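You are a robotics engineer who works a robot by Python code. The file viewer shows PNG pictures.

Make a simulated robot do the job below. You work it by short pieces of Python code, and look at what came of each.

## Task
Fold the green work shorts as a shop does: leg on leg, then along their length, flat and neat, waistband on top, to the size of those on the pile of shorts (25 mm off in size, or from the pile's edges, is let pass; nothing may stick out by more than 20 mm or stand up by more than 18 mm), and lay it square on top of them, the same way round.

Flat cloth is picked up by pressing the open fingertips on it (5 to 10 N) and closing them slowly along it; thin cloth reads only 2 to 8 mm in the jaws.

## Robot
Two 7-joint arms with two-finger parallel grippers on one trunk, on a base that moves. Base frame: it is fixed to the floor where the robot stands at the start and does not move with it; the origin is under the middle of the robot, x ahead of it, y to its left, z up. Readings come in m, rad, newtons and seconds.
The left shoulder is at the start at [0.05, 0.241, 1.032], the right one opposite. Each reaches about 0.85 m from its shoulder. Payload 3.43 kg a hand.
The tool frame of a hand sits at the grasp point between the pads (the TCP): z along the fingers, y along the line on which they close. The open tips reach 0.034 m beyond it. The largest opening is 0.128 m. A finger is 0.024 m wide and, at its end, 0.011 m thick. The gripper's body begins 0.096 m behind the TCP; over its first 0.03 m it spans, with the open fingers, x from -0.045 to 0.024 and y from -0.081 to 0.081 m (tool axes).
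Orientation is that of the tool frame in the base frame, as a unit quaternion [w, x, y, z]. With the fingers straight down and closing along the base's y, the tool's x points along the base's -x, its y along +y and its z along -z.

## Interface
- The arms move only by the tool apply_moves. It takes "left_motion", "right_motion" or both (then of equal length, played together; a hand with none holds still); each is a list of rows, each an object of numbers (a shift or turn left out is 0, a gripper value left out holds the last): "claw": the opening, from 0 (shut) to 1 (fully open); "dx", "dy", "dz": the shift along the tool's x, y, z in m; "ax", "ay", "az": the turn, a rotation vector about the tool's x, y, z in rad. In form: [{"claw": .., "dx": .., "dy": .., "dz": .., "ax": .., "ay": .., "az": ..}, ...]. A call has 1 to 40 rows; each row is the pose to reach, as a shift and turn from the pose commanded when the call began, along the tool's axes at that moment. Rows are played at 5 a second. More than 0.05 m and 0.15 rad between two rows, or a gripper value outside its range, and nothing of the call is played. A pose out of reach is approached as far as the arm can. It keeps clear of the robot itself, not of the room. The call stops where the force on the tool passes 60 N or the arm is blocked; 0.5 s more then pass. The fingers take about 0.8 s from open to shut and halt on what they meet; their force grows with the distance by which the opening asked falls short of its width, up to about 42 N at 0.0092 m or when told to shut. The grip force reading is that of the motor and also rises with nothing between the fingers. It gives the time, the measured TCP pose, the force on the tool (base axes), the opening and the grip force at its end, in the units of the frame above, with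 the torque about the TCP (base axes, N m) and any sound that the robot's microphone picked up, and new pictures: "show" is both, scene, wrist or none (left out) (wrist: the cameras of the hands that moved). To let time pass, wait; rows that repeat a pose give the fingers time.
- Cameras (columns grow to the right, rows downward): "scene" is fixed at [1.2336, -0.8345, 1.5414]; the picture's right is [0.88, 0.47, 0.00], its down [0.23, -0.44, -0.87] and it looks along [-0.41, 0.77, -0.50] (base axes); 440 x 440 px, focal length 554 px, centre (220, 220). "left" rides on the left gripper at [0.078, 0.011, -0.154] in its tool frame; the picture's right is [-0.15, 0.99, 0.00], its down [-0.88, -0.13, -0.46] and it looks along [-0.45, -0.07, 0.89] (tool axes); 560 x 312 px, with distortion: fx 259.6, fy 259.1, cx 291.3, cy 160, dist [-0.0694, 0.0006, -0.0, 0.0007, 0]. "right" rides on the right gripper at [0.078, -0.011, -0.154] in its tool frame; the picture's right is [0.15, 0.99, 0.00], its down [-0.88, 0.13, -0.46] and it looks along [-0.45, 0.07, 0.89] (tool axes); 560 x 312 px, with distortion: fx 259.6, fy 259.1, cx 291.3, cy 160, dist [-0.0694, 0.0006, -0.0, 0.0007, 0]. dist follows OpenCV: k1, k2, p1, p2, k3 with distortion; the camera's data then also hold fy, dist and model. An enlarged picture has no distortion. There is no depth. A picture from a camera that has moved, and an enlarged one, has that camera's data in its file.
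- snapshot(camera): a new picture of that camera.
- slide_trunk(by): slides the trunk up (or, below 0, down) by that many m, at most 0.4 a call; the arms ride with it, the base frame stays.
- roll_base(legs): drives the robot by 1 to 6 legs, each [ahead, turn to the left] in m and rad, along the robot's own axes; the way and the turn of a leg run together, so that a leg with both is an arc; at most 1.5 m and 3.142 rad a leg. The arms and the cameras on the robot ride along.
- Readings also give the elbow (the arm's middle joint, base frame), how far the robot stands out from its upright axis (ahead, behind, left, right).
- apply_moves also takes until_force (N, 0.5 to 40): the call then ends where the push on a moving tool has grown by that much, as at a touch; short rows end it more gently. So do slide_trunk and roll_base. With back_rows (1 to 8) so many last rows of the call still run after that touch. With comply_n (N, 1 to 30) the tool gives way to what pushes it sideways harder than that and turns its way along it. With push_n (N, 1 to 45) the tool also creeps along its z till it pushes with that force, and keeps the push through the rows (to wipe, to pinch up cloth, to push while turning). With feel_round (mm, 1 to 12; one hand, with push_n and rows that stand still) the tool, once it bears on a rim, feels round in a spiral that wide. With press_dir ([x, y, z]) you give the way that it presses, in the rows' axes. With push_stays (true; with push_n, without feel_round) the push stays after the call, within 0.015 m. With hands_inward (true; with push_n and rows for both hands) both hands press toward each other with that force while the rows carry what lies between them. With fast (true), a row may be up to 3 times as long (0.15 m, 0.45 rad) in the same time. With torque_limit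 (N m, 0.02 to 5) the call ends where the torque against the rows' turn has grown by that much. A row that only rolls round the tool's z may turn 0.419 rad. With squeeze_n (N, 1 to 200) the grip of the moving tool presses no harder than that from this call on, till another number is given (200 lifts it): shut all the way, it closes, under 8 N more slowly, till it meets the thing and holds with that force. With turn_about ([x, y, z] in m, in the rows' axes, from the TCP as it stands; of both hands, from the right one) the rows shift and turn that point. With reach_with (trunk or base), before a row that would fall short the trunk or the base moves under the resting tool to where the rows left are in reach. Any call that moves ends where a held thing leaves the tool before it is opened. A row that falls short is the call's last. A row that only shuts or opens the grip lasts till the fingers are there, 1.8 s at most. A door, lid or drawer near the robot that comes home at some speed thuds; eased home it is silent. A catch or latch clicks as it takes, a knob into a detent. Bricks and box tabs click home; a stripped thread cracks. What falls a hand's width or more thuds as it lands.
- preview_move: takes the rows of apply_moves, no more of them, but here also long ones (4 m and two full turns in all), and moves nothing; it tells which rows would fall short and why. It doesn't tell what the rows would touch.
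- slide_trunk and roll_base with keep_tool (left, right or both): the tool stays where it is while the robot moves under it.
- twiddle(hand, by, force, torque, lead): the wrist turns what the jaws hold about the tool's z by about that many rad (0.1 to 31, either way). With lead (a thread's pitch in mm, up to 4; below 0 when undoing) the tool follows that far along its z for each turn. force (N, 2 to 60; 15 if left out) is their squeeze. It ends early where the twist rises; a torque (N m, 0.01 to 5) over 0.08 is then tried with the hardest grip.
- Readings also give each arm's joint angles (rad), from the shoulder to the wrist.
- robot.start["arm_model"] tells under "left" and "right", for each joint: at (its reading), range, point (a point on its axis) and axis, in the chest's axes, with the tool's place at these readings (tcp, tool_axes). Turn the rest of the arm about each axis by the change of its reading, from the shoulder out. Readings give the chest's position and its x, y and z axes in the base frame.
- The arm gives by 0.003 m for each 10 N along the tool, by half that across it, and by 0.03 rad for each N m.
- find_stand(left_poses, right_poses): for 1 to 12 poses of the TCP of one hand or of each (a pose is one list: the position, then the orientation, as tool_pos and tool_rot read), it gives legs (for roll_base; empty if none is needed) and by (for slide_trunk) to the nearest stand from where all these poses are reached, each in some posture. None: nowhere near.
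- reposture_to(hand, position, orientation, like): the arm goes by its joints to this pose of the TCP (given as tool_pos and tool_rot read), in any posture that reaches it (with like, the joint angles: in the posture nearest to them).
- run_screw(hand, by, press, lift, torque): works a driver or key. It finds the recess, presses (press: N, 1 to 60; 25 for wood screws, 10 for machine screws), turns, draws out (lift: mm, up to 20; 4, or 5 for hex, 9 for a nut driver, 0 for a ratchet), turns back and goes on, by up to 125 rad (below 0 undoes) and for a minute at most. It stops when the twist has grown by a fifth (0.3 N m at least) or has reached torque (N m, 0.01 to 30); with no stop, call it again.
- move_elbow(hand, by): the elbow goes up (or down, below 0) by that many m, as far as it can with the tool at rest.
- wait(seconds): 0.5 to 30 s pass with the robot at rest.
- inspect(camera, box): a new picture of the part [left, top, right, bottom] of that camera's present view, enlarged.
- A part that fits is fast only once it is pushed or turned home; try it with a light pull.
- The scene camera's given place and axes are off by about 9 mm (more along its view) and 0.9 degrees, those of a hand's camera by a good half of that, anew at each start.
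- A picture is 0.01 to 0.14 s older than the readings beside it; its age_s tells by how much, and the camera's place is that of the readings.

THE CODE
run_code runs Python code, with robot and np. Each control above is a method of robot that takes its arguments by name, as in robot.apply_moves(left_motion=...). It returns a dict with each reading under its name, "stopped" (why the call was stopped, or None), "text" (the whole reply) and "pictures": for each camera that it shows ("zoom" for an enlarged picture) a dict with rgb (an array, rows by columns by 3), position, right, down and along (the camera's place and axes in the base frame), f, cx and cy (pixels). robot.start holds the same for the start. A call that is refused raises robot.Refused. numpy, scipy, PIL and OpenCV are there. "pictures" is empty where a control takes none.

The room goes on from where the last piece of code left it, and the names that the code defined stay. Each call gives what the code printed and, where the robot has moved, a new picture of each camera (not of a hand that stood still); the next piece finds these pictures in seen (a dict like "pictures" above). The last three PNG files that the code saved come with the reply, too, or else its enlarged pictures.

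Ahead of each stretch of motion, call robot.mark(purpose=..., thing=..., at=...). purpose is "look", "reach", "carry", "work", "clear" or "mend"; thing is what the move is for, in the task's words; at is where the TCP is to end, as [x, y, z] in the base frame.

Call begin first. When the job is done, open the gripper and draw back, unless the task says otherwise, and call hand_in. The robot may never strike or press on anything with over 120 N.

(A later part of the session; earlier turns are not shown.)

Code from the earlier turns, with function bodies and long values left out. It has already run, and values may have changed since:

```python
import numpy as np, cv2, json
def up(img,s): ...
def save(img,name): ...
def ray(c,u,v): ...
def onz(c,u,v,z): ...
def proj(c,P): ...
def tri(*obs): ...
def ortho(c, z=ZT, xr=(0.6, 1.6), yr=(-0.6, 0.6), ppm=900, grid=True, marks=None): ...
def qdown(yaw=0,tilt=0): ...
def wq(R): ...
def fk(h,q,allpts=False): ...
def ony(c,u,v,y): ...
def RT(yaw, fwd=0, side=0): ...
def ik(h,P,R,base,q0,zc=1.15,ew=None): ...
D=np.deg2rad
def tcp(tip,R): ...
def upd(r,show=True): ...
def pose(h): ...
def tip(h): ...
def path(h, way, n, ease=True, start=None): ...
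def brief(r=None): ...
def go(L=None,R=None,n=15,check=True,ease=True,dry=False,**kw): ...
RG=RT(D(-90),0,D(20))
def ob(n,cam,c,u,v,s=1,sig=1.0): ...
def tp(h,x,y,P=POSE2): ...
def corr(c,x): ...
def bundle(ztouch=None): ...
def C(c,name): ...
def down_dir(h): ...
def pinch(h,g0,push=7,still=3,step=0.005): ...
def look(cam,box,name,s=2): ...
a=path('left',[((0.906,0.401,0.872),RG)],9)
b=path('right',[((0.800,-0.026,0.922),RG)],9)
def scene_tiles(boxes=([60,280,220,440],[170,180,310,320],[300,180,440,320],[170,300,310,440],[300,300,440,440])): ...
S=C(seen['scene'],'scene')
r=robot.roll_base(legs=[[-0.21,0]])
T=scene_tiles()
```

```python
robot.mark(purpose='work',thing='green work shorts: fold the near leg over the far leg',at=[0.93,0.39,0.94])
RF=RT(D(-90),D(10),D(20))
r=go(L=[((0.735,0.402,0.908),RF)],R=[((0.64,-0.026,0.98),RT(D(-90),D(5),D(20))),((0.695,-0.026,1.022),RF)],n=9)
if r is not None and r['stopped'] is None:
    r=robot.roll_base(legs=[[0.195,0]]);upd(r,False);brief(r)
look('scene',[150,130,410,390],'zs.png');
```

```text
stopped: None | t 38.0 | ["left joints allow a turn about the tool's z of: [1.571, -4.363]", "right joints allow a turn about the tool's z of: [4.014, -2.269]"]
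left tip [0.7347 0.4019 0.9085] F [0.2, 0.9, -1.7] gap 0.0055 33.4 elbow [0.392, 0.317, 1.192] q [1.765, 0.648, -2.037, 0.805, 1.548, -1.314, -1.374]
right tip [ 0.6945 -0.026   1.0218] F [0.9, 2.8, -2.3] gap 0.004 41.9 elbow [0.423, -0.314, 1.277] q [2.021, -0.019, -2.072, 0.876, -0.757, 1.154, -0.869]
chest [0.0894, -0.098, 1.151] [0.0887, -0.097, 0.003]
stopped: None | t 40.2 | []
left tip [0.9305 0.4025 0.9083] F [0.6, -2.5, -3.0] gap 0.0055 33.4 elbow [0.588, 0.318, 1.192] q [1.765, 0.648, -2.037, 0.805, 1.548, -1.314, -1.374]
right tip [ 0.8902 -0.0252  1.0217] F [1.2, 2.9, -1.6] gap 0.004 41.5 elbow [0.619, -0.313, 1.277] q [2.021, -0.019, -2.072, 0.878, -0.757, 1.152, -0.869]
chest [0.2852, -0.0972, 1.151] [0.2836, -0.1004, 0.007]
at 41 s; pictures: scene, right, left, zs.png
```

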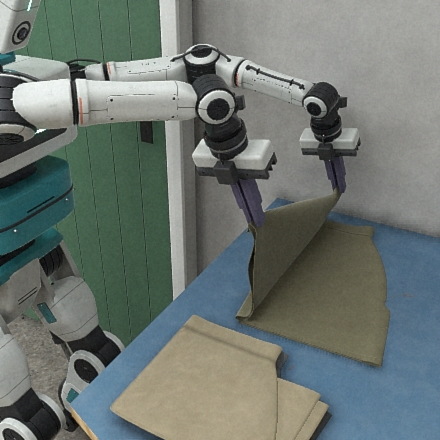

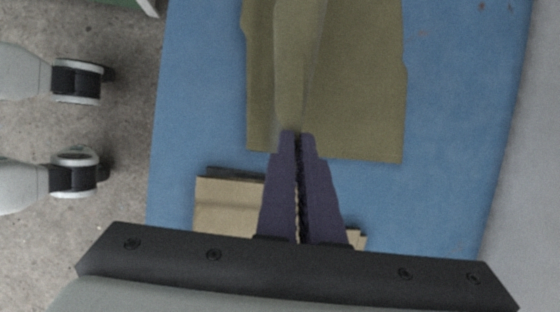

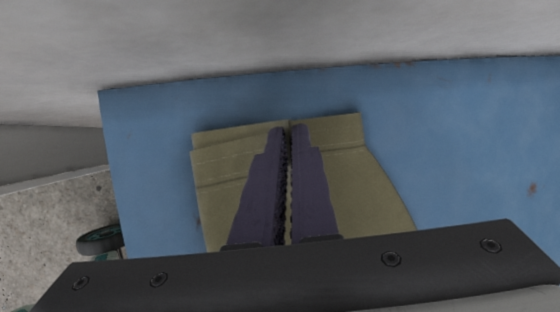

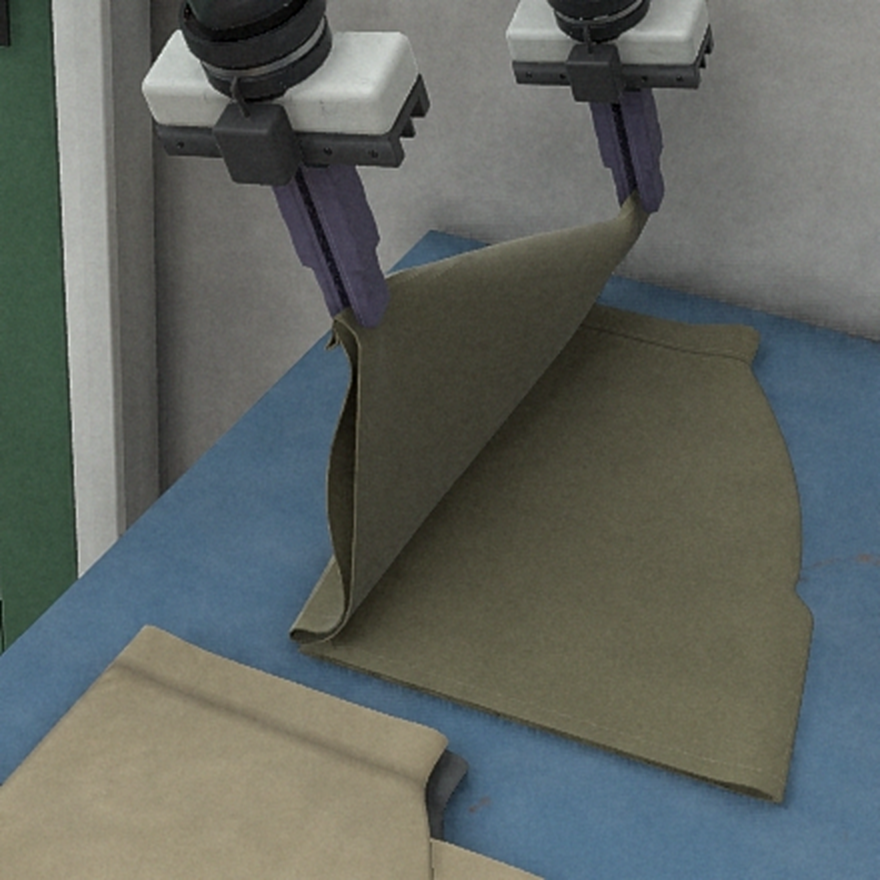

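```python
r=robot.roll_base(legs=[[0.218,0]],keep_tool='both');upd(r,False);brief(r)
Lc=C(robot.snapshot(camera='left')['pictures']['left'],'left');Rc=C(robot.snapshot(camera='right')['pictures']['right'],'right')
a=ortho([Lc],z=0.806,xr=(0.75,1.2),yr=(0.2,0.5),ppm=1800);b=ortho([Rc],z=0.806,xr=(0.75,1.2),yr=(-0.15,0.25),ppm=1800)
save(np.hstack([a,b]),'o.png')
```

```text
stopped: stopped in leg 1: the robot was blocked (the scanner: something stands in an arm's way); the commanded pose is now the measured one | t 49.1 | ['stops so far: 1', "stopped in leg 1: the robot was blocked (the scanner: something stands in an arm's way); the commanded pose is now the measured one"]
left tip [0.93   0.4022 0.9081] F [0.3, 0.5, -3.1] gap 0.0055 33.2 elbow [0.617, 0.438, 1.191] q [2.073, 1.286, -2.14, 1.848, 1.29, -1.491, -0.988]
right tip [ 0.8898 -0.0245  1.0211] F [1.8, 2.4, -0.3] gap 0.004 41.7 elbow [0.738, -0.378, 1.372] q [2.409, 0.19, -2.098, 1.81, -0.831, 0.796, -0.34]
chest [0.4734, -0.0963, 1.1504] [0.4718, -0.0949, 0.008]
at 49 s; pictures: scene, o.png
```

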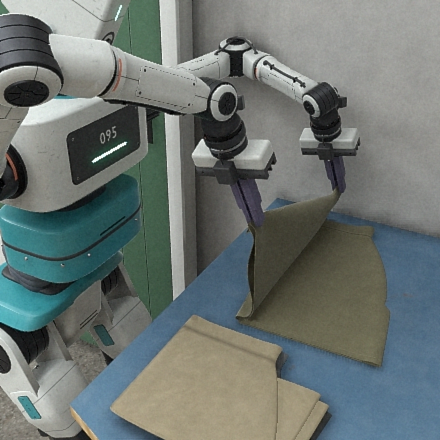

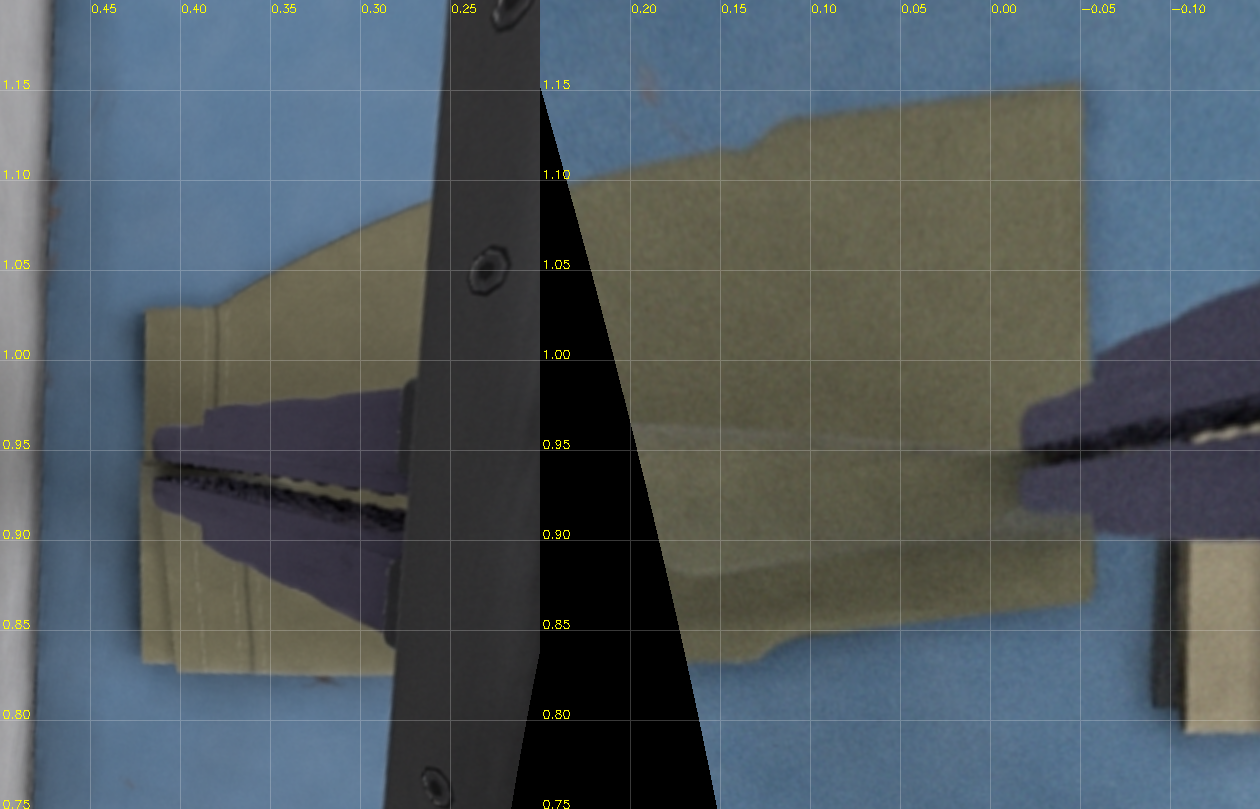

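```python
robot.mark(purpose='work',thing='green work shorts: lay the near leg on the far leg',at=[0.985,0.39,0.853])
r=go(L=[((0.955,0.402,0.884),RT(D(-90),D(-2),D(20))),((0.970,0.401,0.853),RT(D(-90),D(-12),D(20))),((0.976,0.401,0.826),RT(D(-90),D(-20),D(20)))],
     R=[((0.995,-0.023,0.99),RT(D(-90),D(8),D(20))),((1.068,-0.022,0.91),RT(D(-90),D(8),D(20))),((1.096,-0.021,0.826),RT(D(-90),D(8),D(20)))],n=16)
look('scene',[210,190,430,410],'zs.png');
```

```text
stopped: None | t 52.7 | ["left joints allow a turn about the tool's z of: [1.396, -4.538]", "right joints allow a turn about the tool's z of: [4.014, -2.094]", 'stops so far: 1']
left tip [0.9757 0.4003 0.8263] F [1.4, 1.5, -2.7] gap 0.0053 32.8 elbow [0.776, 0.324, 1.157] q [1.641, 0.665, -2.112, 0.867, 1.646, -1.618, -1.468]
right tip [ 1.0955 -0.0213  0.826 ] F [0.1, 0.8, 1.1] gap 0.004 42.0 elbow [0.831, -0.291, 1.159] q [1.635, -0.093, -2.128, 0.716, -0.871, 0.941, -0.981]
chest [0.4734, -0.0963, 1.1496] [0.4718, -0.0949, 0.008]
at 53 s; pictures: scene, right, left, zs.png
```

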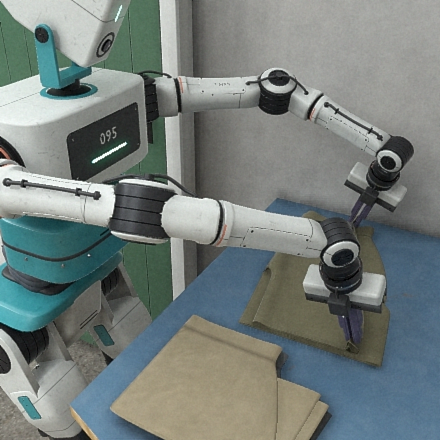

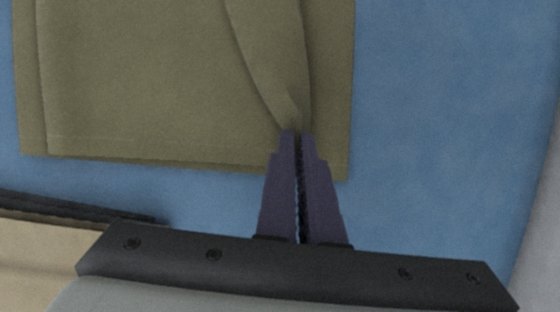

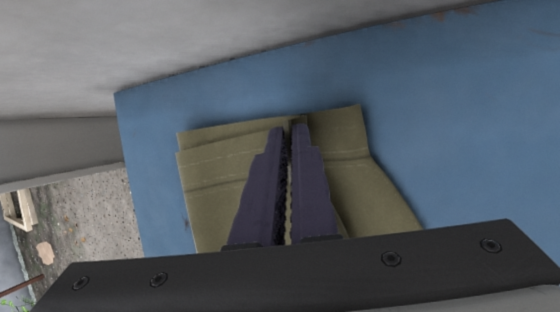

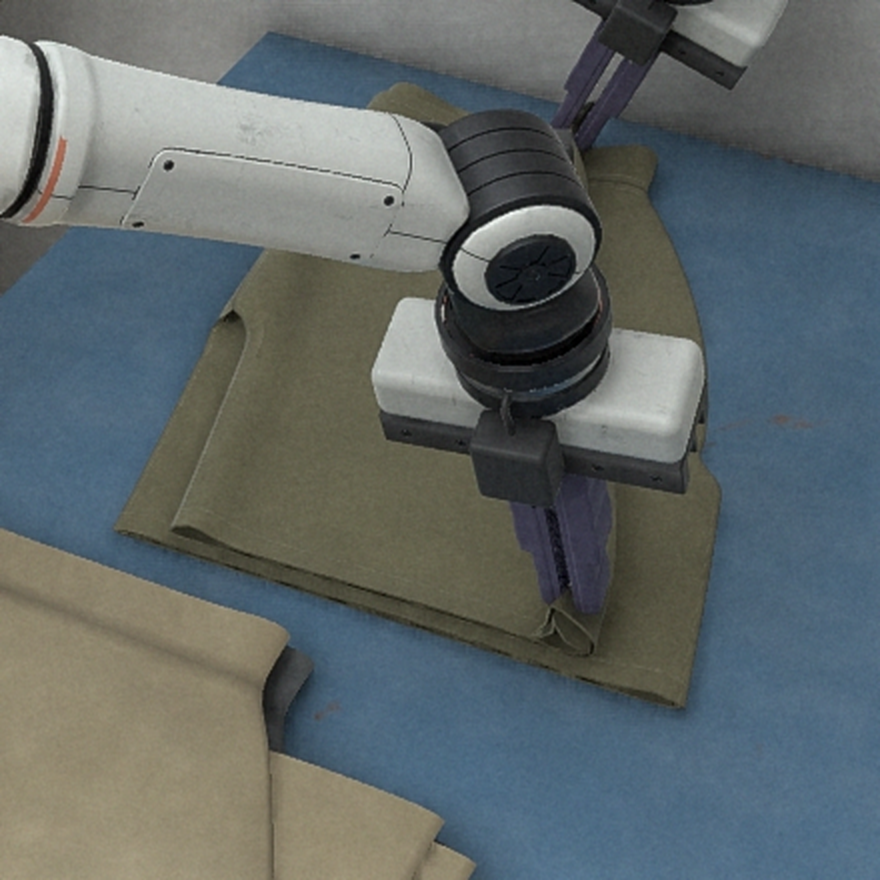

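```python
Lc=C(seen['left'],'left');Rc=C(seen['right'],'right')
a=ortho([Lc],z=0.812,xr=(0.78,1.2),yr=(0.25,0.48),ppm=2200);b=ortho([Rc],z=0.812,xr=(0.78,1.2),yr=(-0.12,0.15),ppm=2200)
save(np.hstack([a,b]),'o.png')
look('scene',[230,280,400,380],'zs.png',2.4);look('scene',[320,300,393,373],'zs2.png',2);
```

```text
at 53 s; pictures: o.png, zs.png, zs2.png
```

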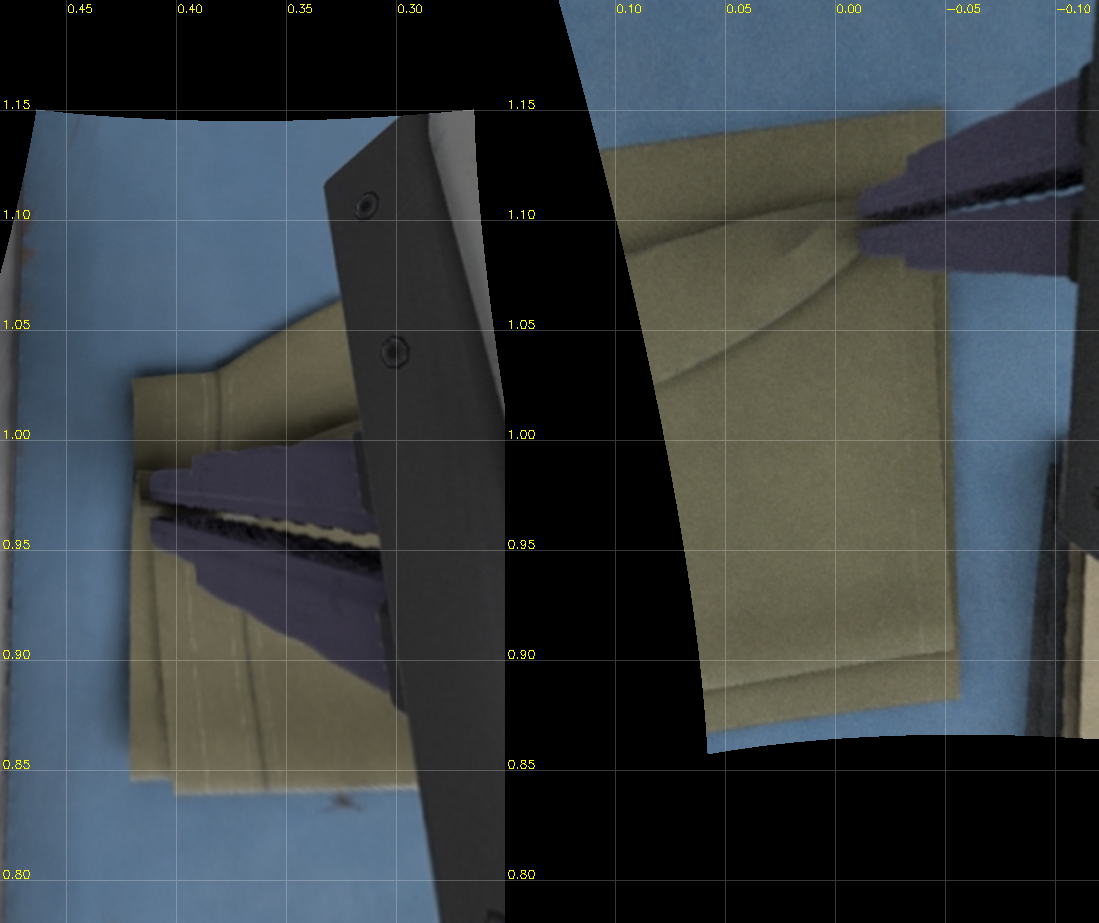

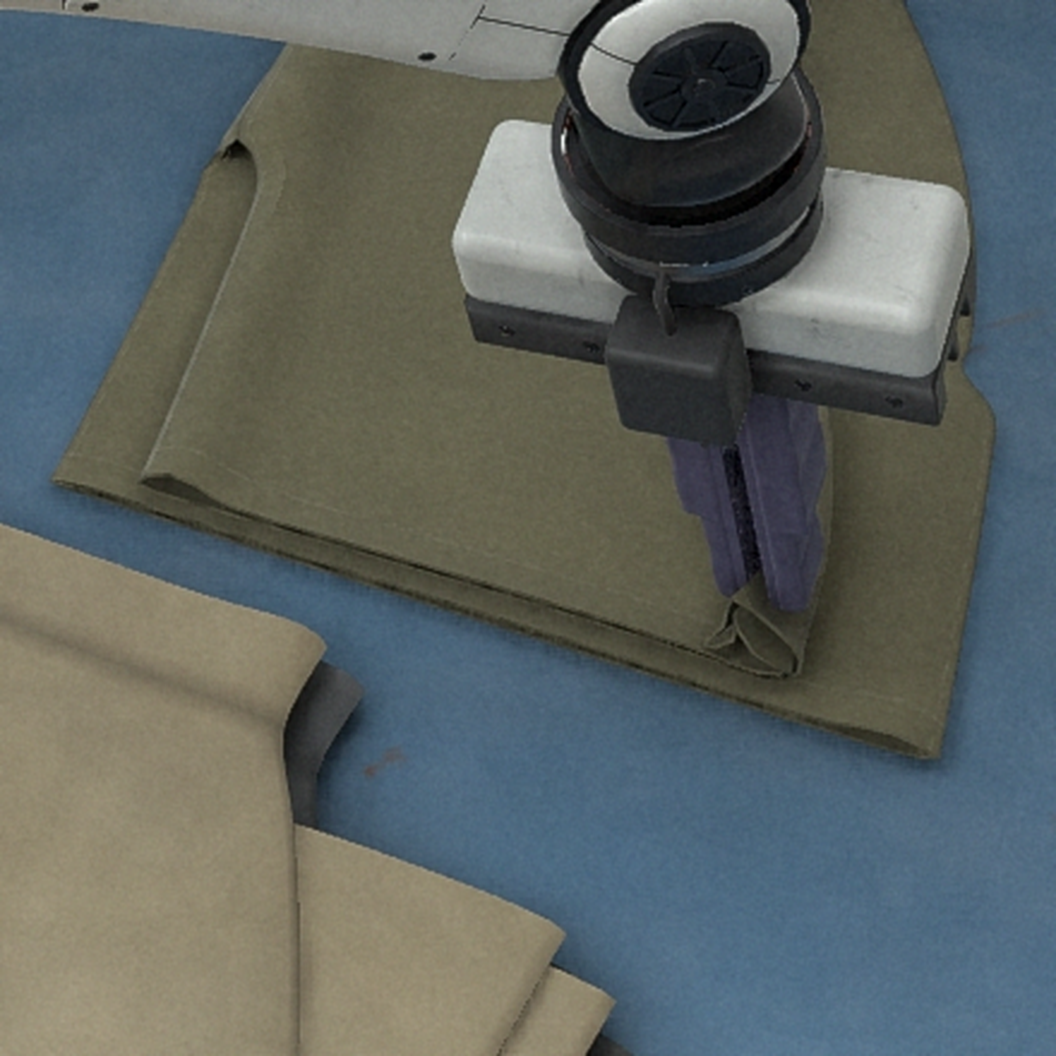

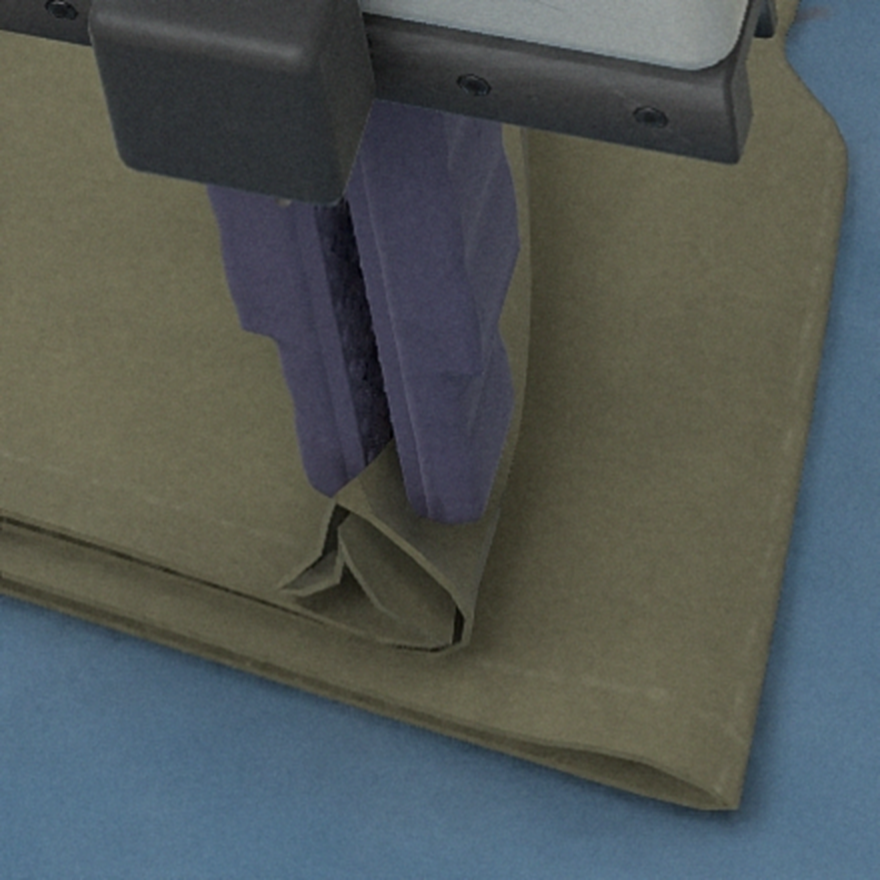

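```python
robot.mark(purpose='mend',thing='green work shorts: top leg pulled 3 cm too far',at=[0.85,-0.03,1.085])
r=go(L=[((0.953,0.401,0.875),RT(D(-90),D(-23),D(20))),((0.912,0.401,0.92),RT(D(-90),D(-27),D(20))),((0.855,0.401,0.941),RT(D(-90),D(-30),D(20)))],
     R=[((1.05,-0.022,0.92),RT(D(-90),D(5),D(20))),((0.96,-0.022,1.012),RT(D(-90),D(0),D(20))),((0.848,-0.022,1.05),RT(D(-90),D(-5),D(20)))],n=15)
look('scene',[190,160,410,380],'zs.png');
Lc=C(robot.snapshot(camera='left')['pictures']['left'],'left');Rc=C(robot.snapshot(camera='right')['pictures']['right'],'right')
a=ortho([Lc],z=0.806,xr=(0.75,1.2),yr=(0.2,0.5),ppm=1800);b=ortho([Rc],z=0.806,xr=(0.75,1.2),yr=(-0.15,0.25),ppm=1800)
save(np.hstack([a,b]),'o.png')
```

```text
stopped: None | t 56.2 | ["left joints allow a turn about the tool's z of: [1.571, -4.363]", "right joints allow a turn about the tool's z of: [4.014, -2.967]", 'stops so far: 1']
left tip [0.8563 0.4013 0.9413] F [-0.1, 1.1, -2.6] gap 0.0053 32.9 elbow [0.7, 0.39, 1.22] q [2.005, 0.958, -2.201, 1.417, 1.682, -1.95, -1.333]
right tip [ 0.8487 -0.0208  1.0503] F [1.2, 2.1, -0.6] gap 0.004 41.8 elbow [0.755, -0.387, 1.353] q [2.318, 0.223, -1.965, 1.672, -0.632, 1.065, -0.401]
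chest [0.4735, -0.0964, 1.1502] [0.4718, -0.0949, 0.008]
at 57 s; pictures: scene, right, left, zs.png, o.png
```

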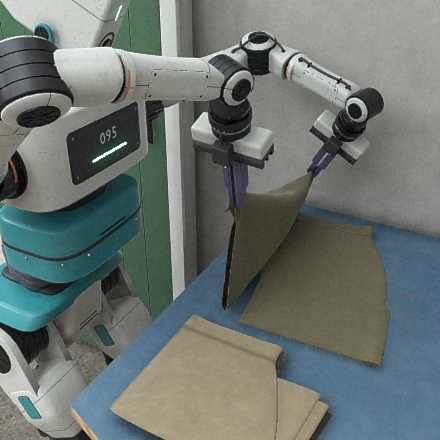

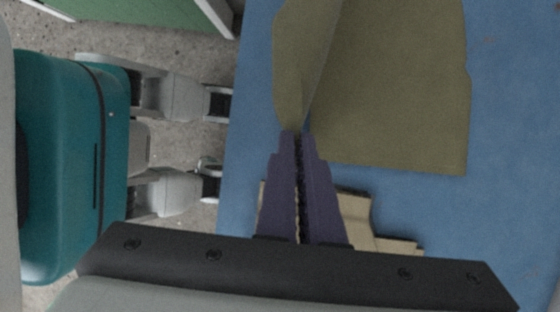

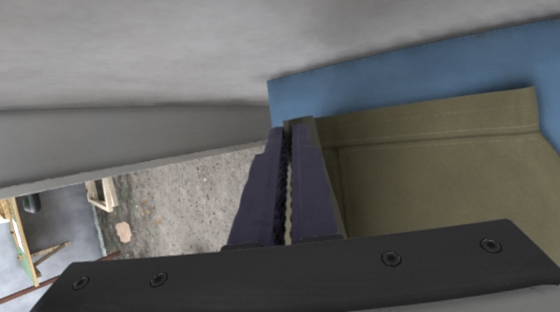

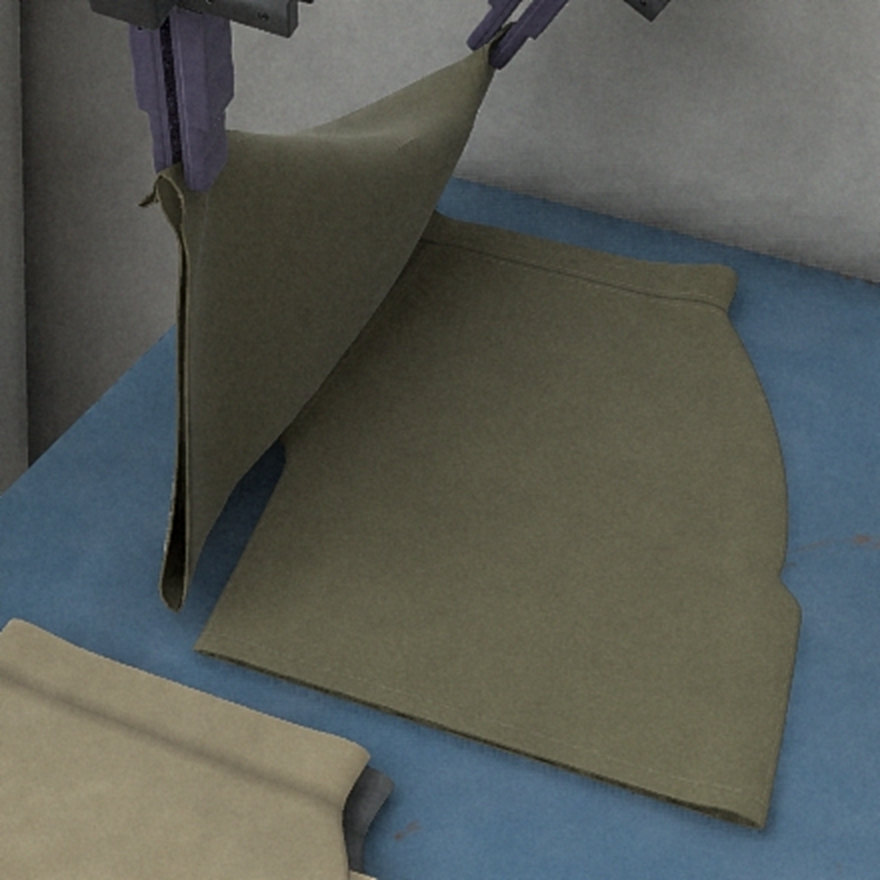

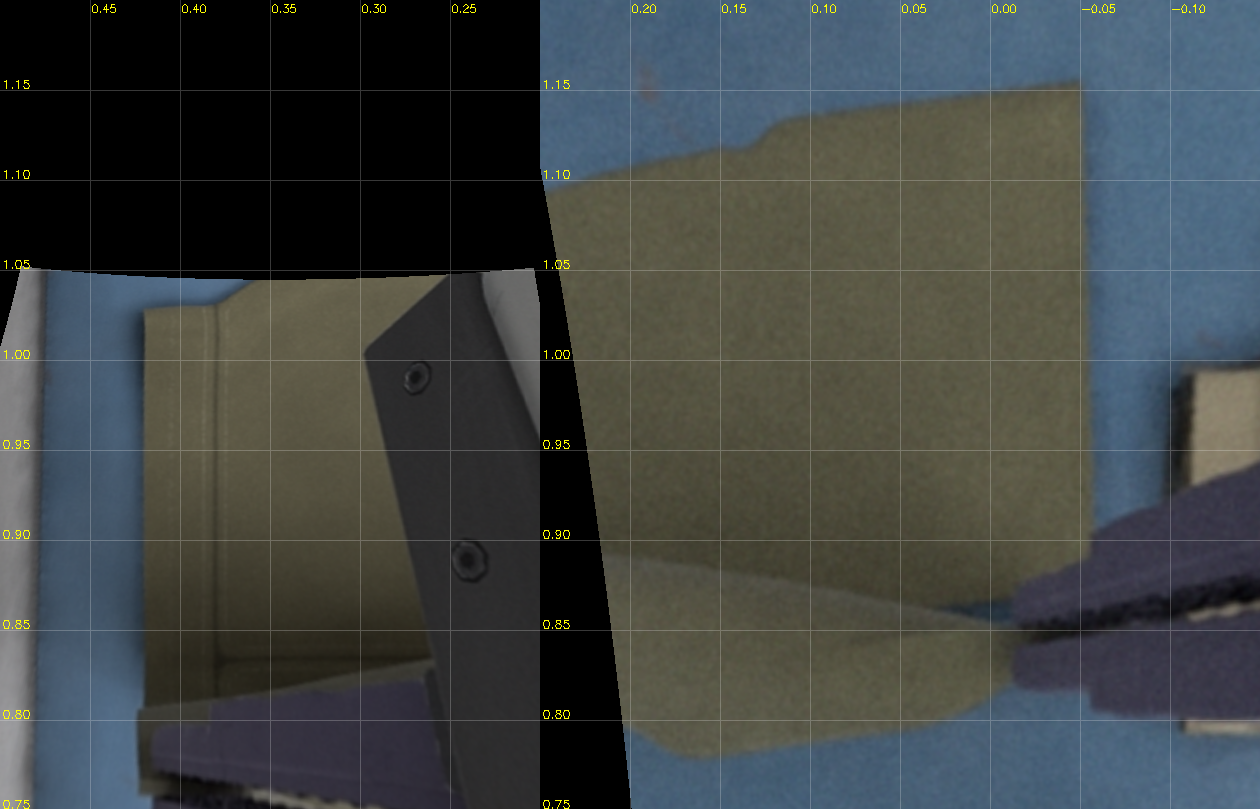

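```python
robot.mark(purpose='work',thing='green work shorts: lay the near leg on the far leg',at=[1.08,-0.03,0.86])
r=go(L=[((0.875,0.401,0.930),RT(D(-90),D(-30),D(20))),((0.905,0.401,0.900),RT(D(-90),D(-29),D(20))),((0.937,0.401,0.866),RT(D(-90),D(-27),D(20))),((0.966,0.401,0.829),RT(D(-90),D(-25),D(20)))],
     R=[((0.886,-0.022,1.036),RT(D(-90),D(-4),D(20))),((0.95,-0.022,0.970),RT(D(-90),D(0),D(20))),((1.02,-0.022,0.898),RT(D(-90),D(3),D(20))),((1.084,-0.022,0.828),RT(D(-90),D(6),D(20)))],n=22)
def handortho(z=0.812,la=((0.78,1.2),(0.25,0.48)),ra=((0.78,1.2),(-0.12,0.15)),ppm=2200,name='o.png'):
    Lc=C(robot.snapshot(camera='left')['pictures']['left'],'left');Rc=C(robot.snapshot(camera='right')['pictures']['right'],'right')
    a=ortho([Lc],z=z,xr=la[0],yr=la[1],ppm=ppm);b=ortho([Rc],z=z,xr=ra[0],yr=ra[1],ppm=ppm)
    save(np.hstack([a,b]),name);return Lc,Rc
handortho();look('scene',[210,190,430,410],'zs.png');
```

```text
stopped: None | t 62.7 | ["left joints allow a turn about the tool's z of: [1.396, -4.538]", "right joints allow a turn about the tool's z of: [4.014, -2.094]", 'stops so far: 1']
left tip [0.9649 0.401  0.828 ] F [-0.4, -1.3, -2.0] gap 0.0053 32.3 elbow [0.786, 0.309, 1.148] q [1.6, 0.607, -2.115, 0.757, 1.663, -1.691, -1.548]
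right tip [ 1.0825 -0.0216  0.8274] F [0.4, 2.4, -0.1] gap 0.004 42.5 elbow [0.832, -0.295, 1.165] q [1.653, -0.079, -2.138, 0.761, -0.846, 0.953, -0.956]
chest [0.4734, -0.0965, 1.1504] [0.4718, -0.0949, 0.008]
at 63 s; pictures: scene, right, left, o.png, zs.png
```

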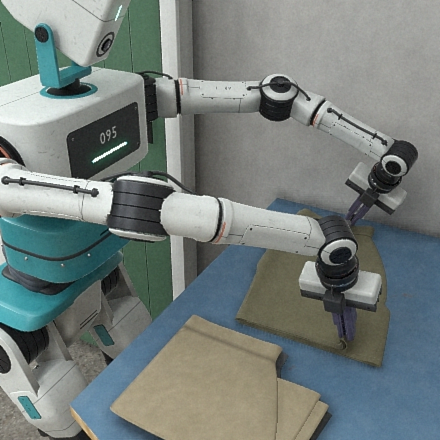

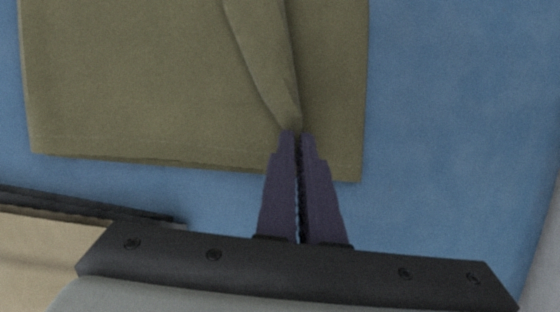

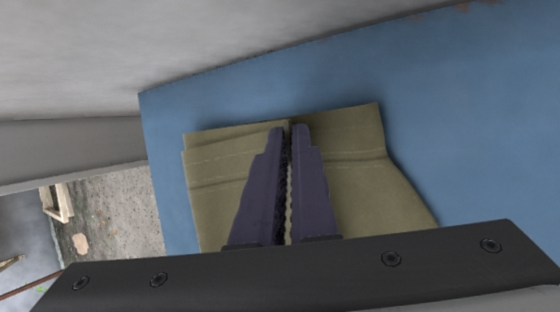

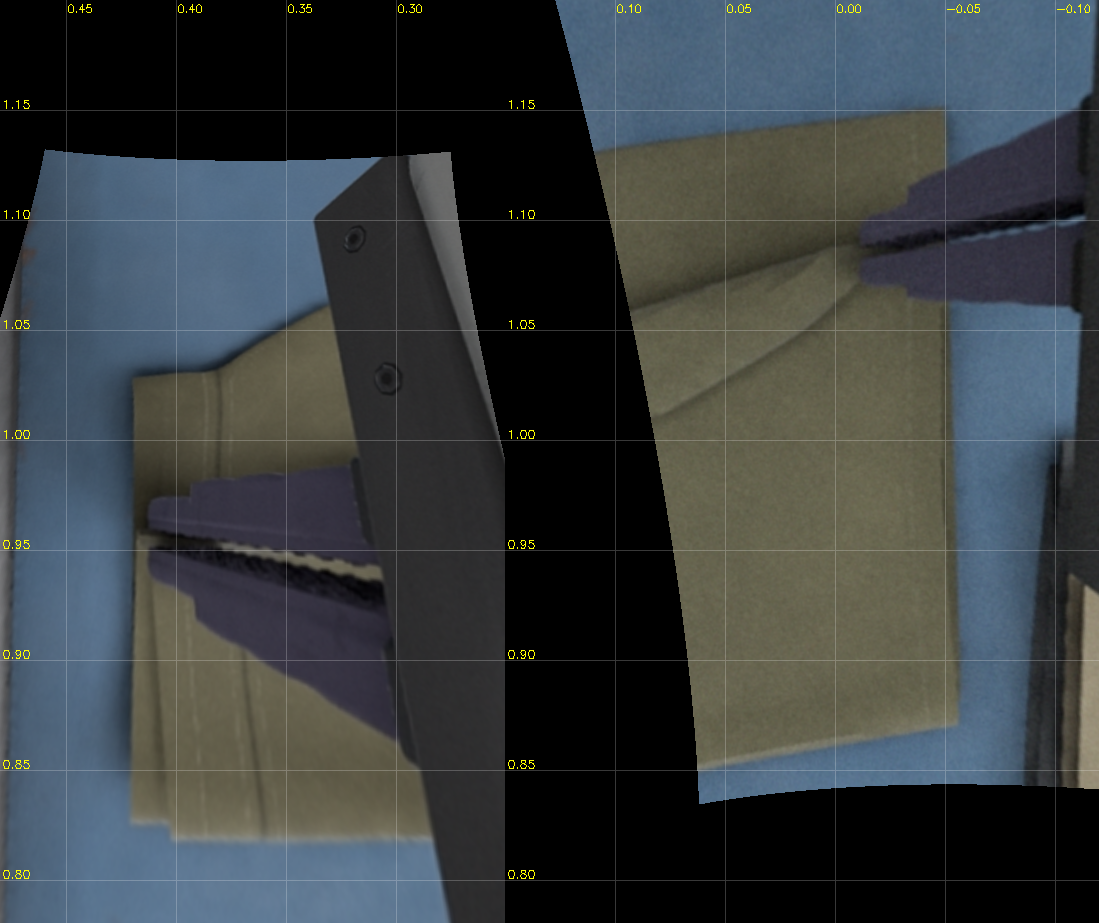

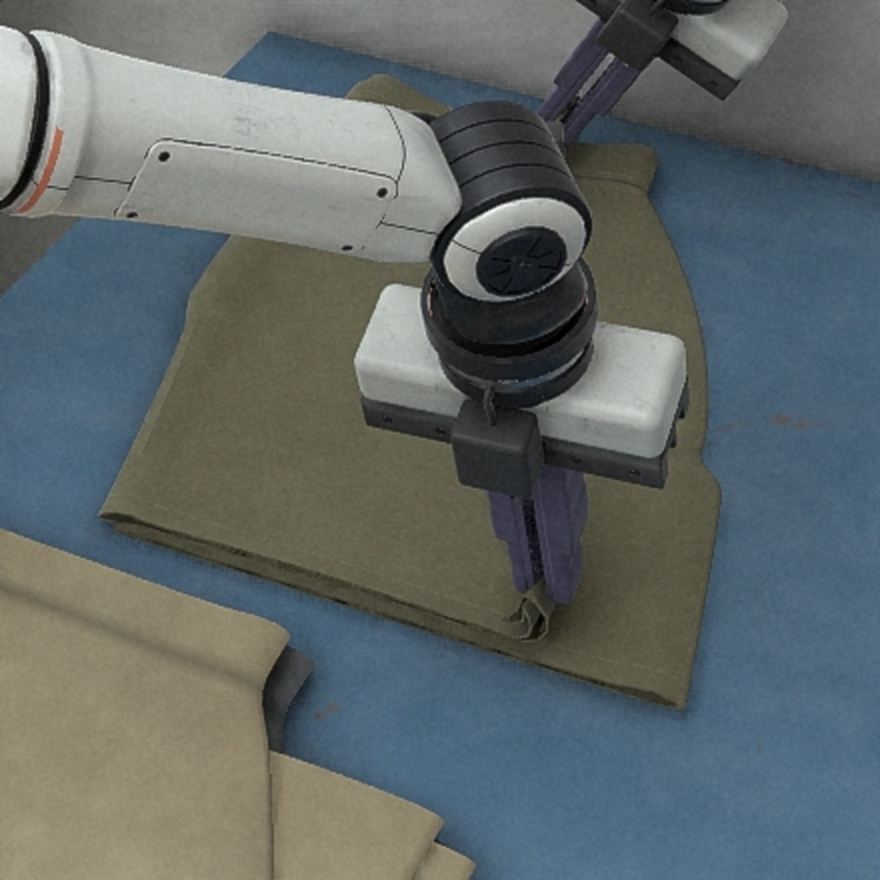

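```python
robot.mark(purpose='clear',thing='green work shorts: let the side seam go',at=[1.11,-0.03,0.86])
def way_claw(rows,gaps):
    for row,g in zip(rows,gaps): row['claw']=float(g/0.128)
    return rows
a=path('left',[((0.975,0.401,0.828),RT(D(-90),D(-20),D(20)))],3);b=path('right',[((1.087,-0.022,0.825),RT(D(-90),D(7),D(20)))],3)
r=robot.apply_moves(left_motion=a,right_motion=b);upd(r,False)
a=path('left',[((0.998,0.401,0.834),RT(D(-90),D(-8),D(20)),0.055)],7);b=path('right',[((1.111,-0.022,0.828),RT(D(-90),D(11),D(20)),0.055)],7)
print(robot.preview_move(left_motion=a,right_motion=b)['text'])
r=robot.apply_moves(left_motion=a,right_motion=b,squeeze_n=200);upd(r,False);brief(r)
handortho();look('scene',[210,190,430,410],'zs.png');
```

```text
every row is in reach
stopped: None | t 65.7 | ["left joints allow a turn about the tool's z of: [1.571, -4.363]", "right joints allow a turn about the tool's z of: [4.189, -2.094]", 'stops so far: 1']
left tip [0.9982 0.4013 0.8341] F [0.6, 0.3, -3.7] gap 0.0553 0.0 elbow [0.751, 0.353, 1.177] q [1.742, 0.784, -2.136, 1.096, 1.587, -1.461, -1.309]
right tip [ 1.1106 -0.0221  0.8285] F [-0.8, 2.0, 0.9] gap 0.055 0.1 elbow [0.831, -0.289, 1.158] q [1.639, -0.098, -2.145, 0.7, -0.873, 0.904, -0.997]
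chest [0.4733, -0.0964, 1.1479] [0.4718, -0.0949, 0.008]
at 66 s; pictures: scene, right, left, o.png, zs.png
```

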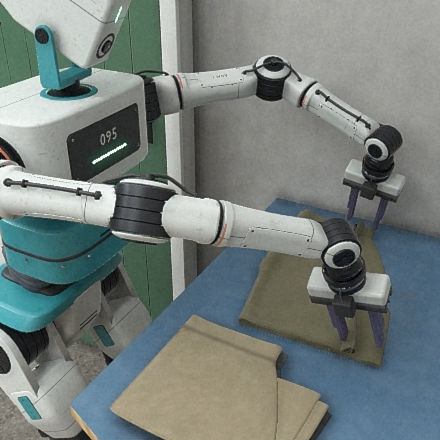

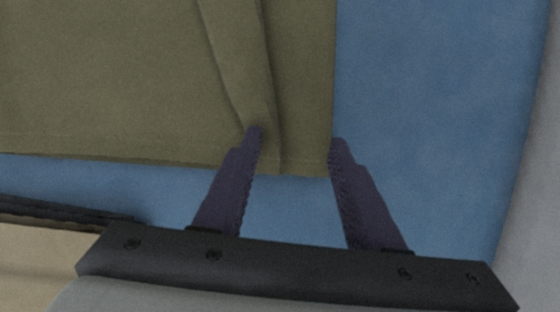

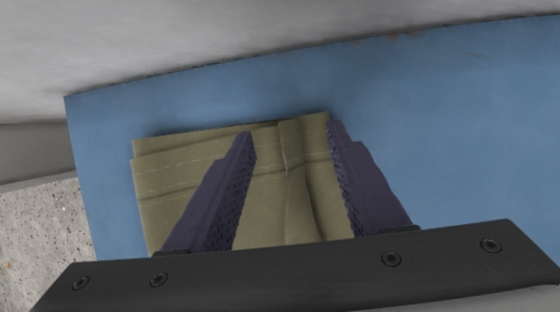

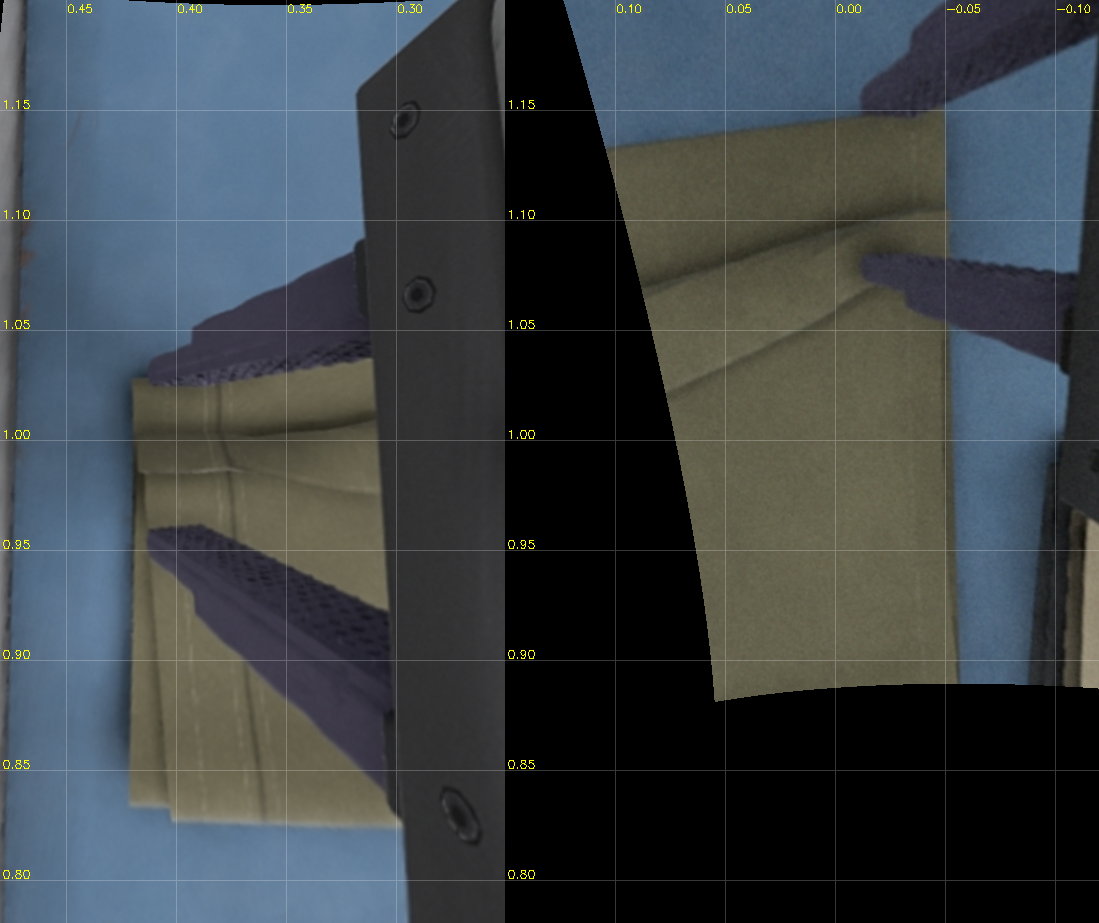

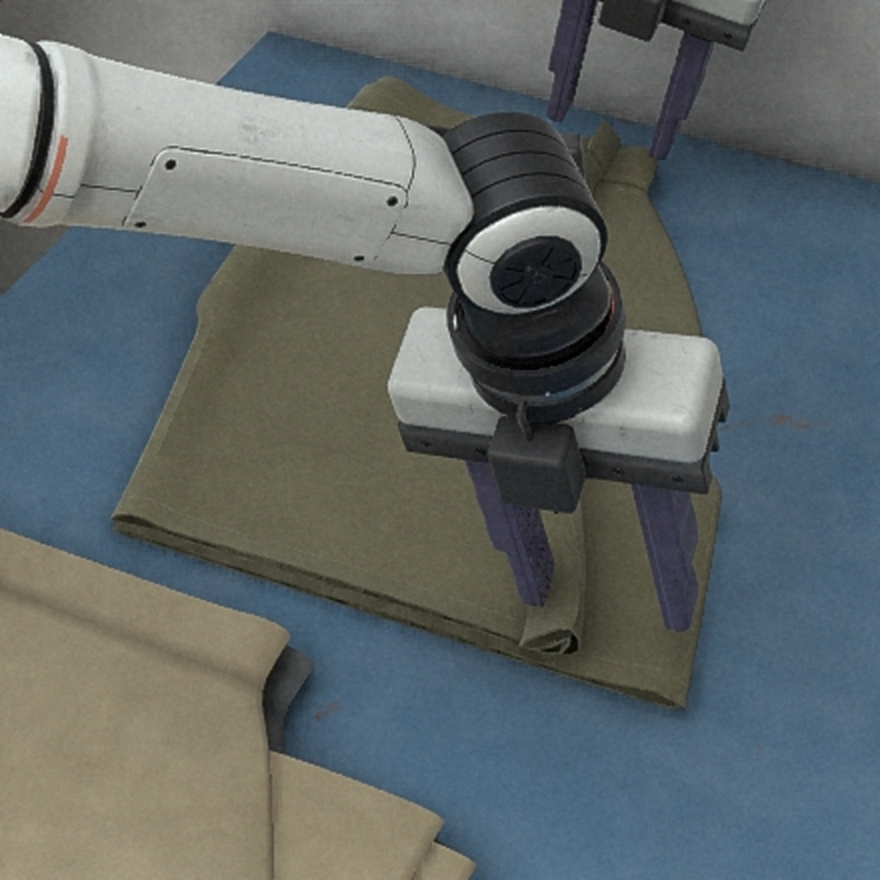

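```python
robot.mark(purpose='work',thing='green work shorts: brush the curled side seam flat',at=[1.11,0.30,0.856])
r=go(L=[((1.010,0.394,0.822),RT(D(-90),D(0),D(20))),((1.055,0.362,0.824),RT(D(-90),D(2),D(18))),((1.115,0.315,0.824),RT(D(-90),D(4),D(15)))],
     R=[((1.135,-0.021,0.830),RT(D(-90),D(17),D(20))),((1.160,-0.019,0.833),RT(D(-90),D(23),D(20))),((1.187,-0.016,0.838),RT(D(-90),D(29),D(20)))],n=14)
handortho(la=((0.85,1.2),(0.15,0.45)),ra=((0.85,1.2),(-0.12,0.15)));look('scene',[210,190,430,410],'zs.png');
```

```text
stopped: None | t 68.9 | ["left joints allow a turn about the tool's z of: [1.571, -4.363]", "right joints allow a turn about the tool's z of: [4.014, -2.094]", 'stops so far: 1']
left tip [1.1152 0.3148 0.824 ] F [-0.6, 1.0, -2.0] gap 0.0553 0.0 elbow [0.805, 0.275, 1.149] q [1.597, 0.485, -1.99, 0.7, 1.625, -1.314, -1.326]
right tip [ 1.187  -0.0157  0.8377] F [2.1, 2.3, -1.6] gap 0.055 0.1 elbow [0.828, -0.273, 1.149] q [1.607, -0.152, -2.227, 0.632, -1.028, 0.621, -0.96]
chest [0.4734, -0.0963, 1.1497] [0.4718, -0.0949, 0.008]
at 69 s; pictures: scene, right, left, o.png, zs.png
```

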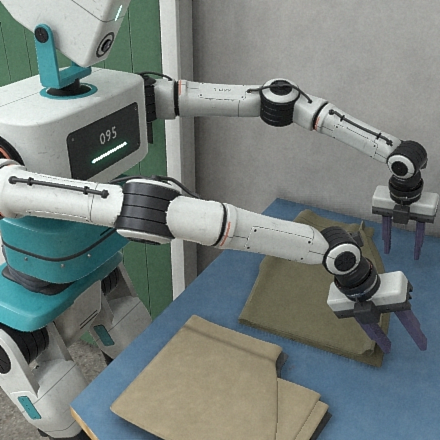

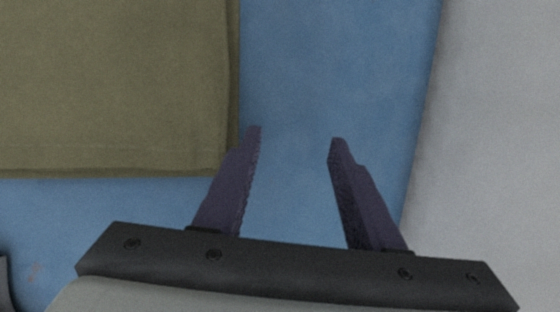

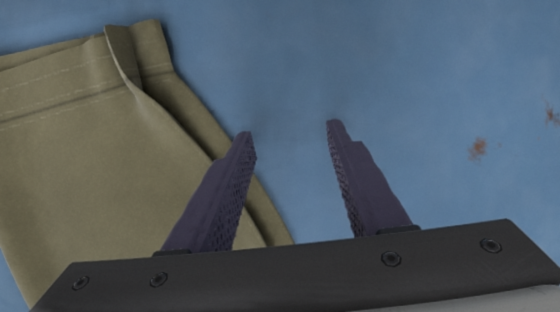

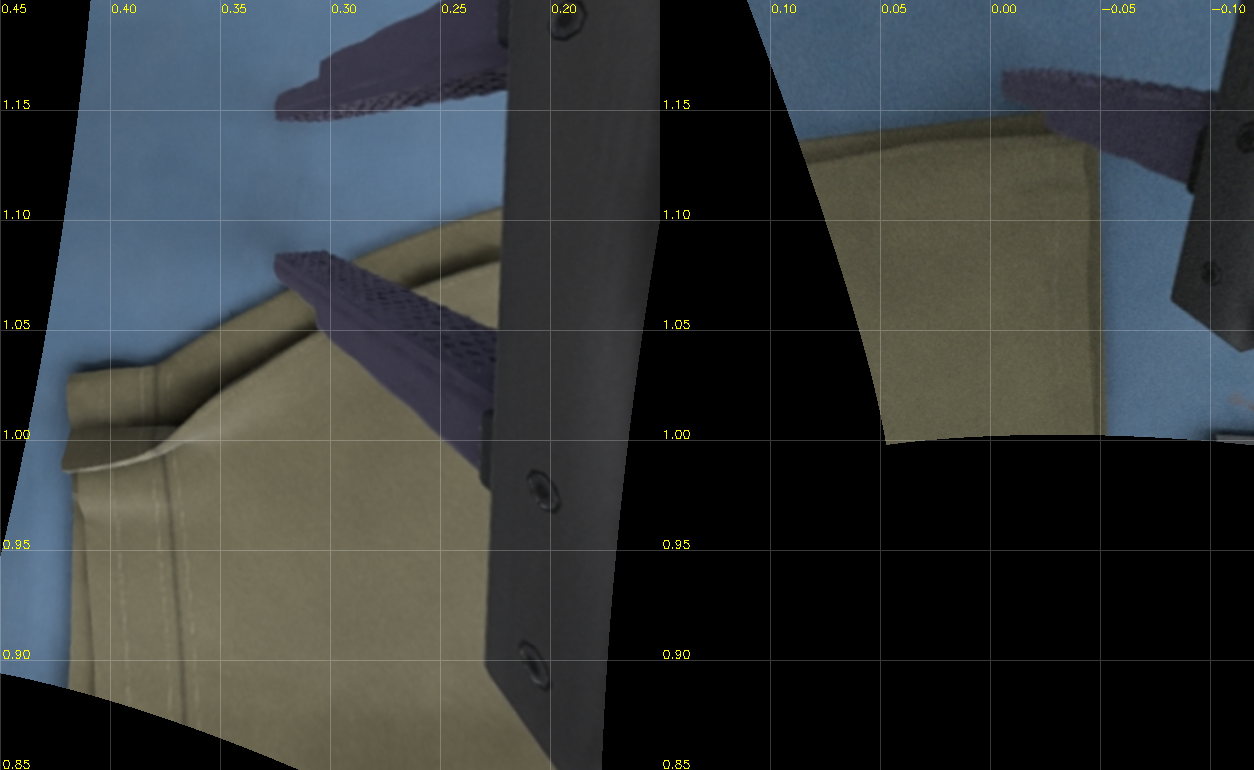

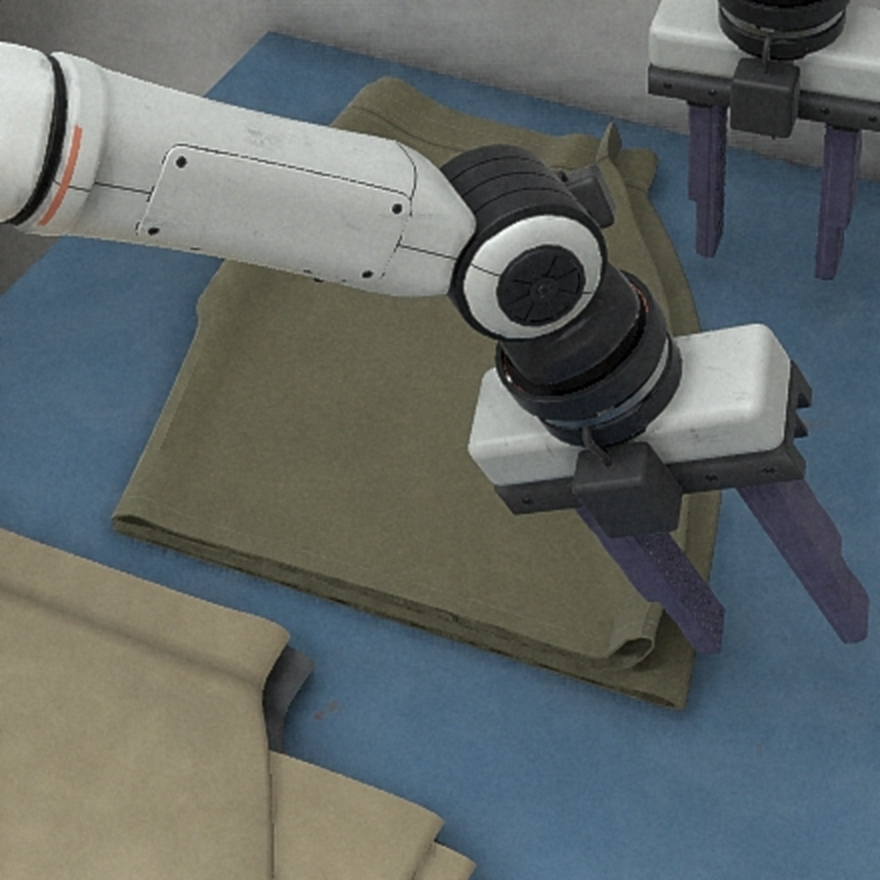

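```python
look('left',[60,0,240,130],'zl.png',2.2);look('scene',[330,200,403,273],'zs.png');look('scene',[320,300,393,373],'zs2.png');
```

```text
at 69 s; pictures: zl.png, zs.png, zs2.png
```

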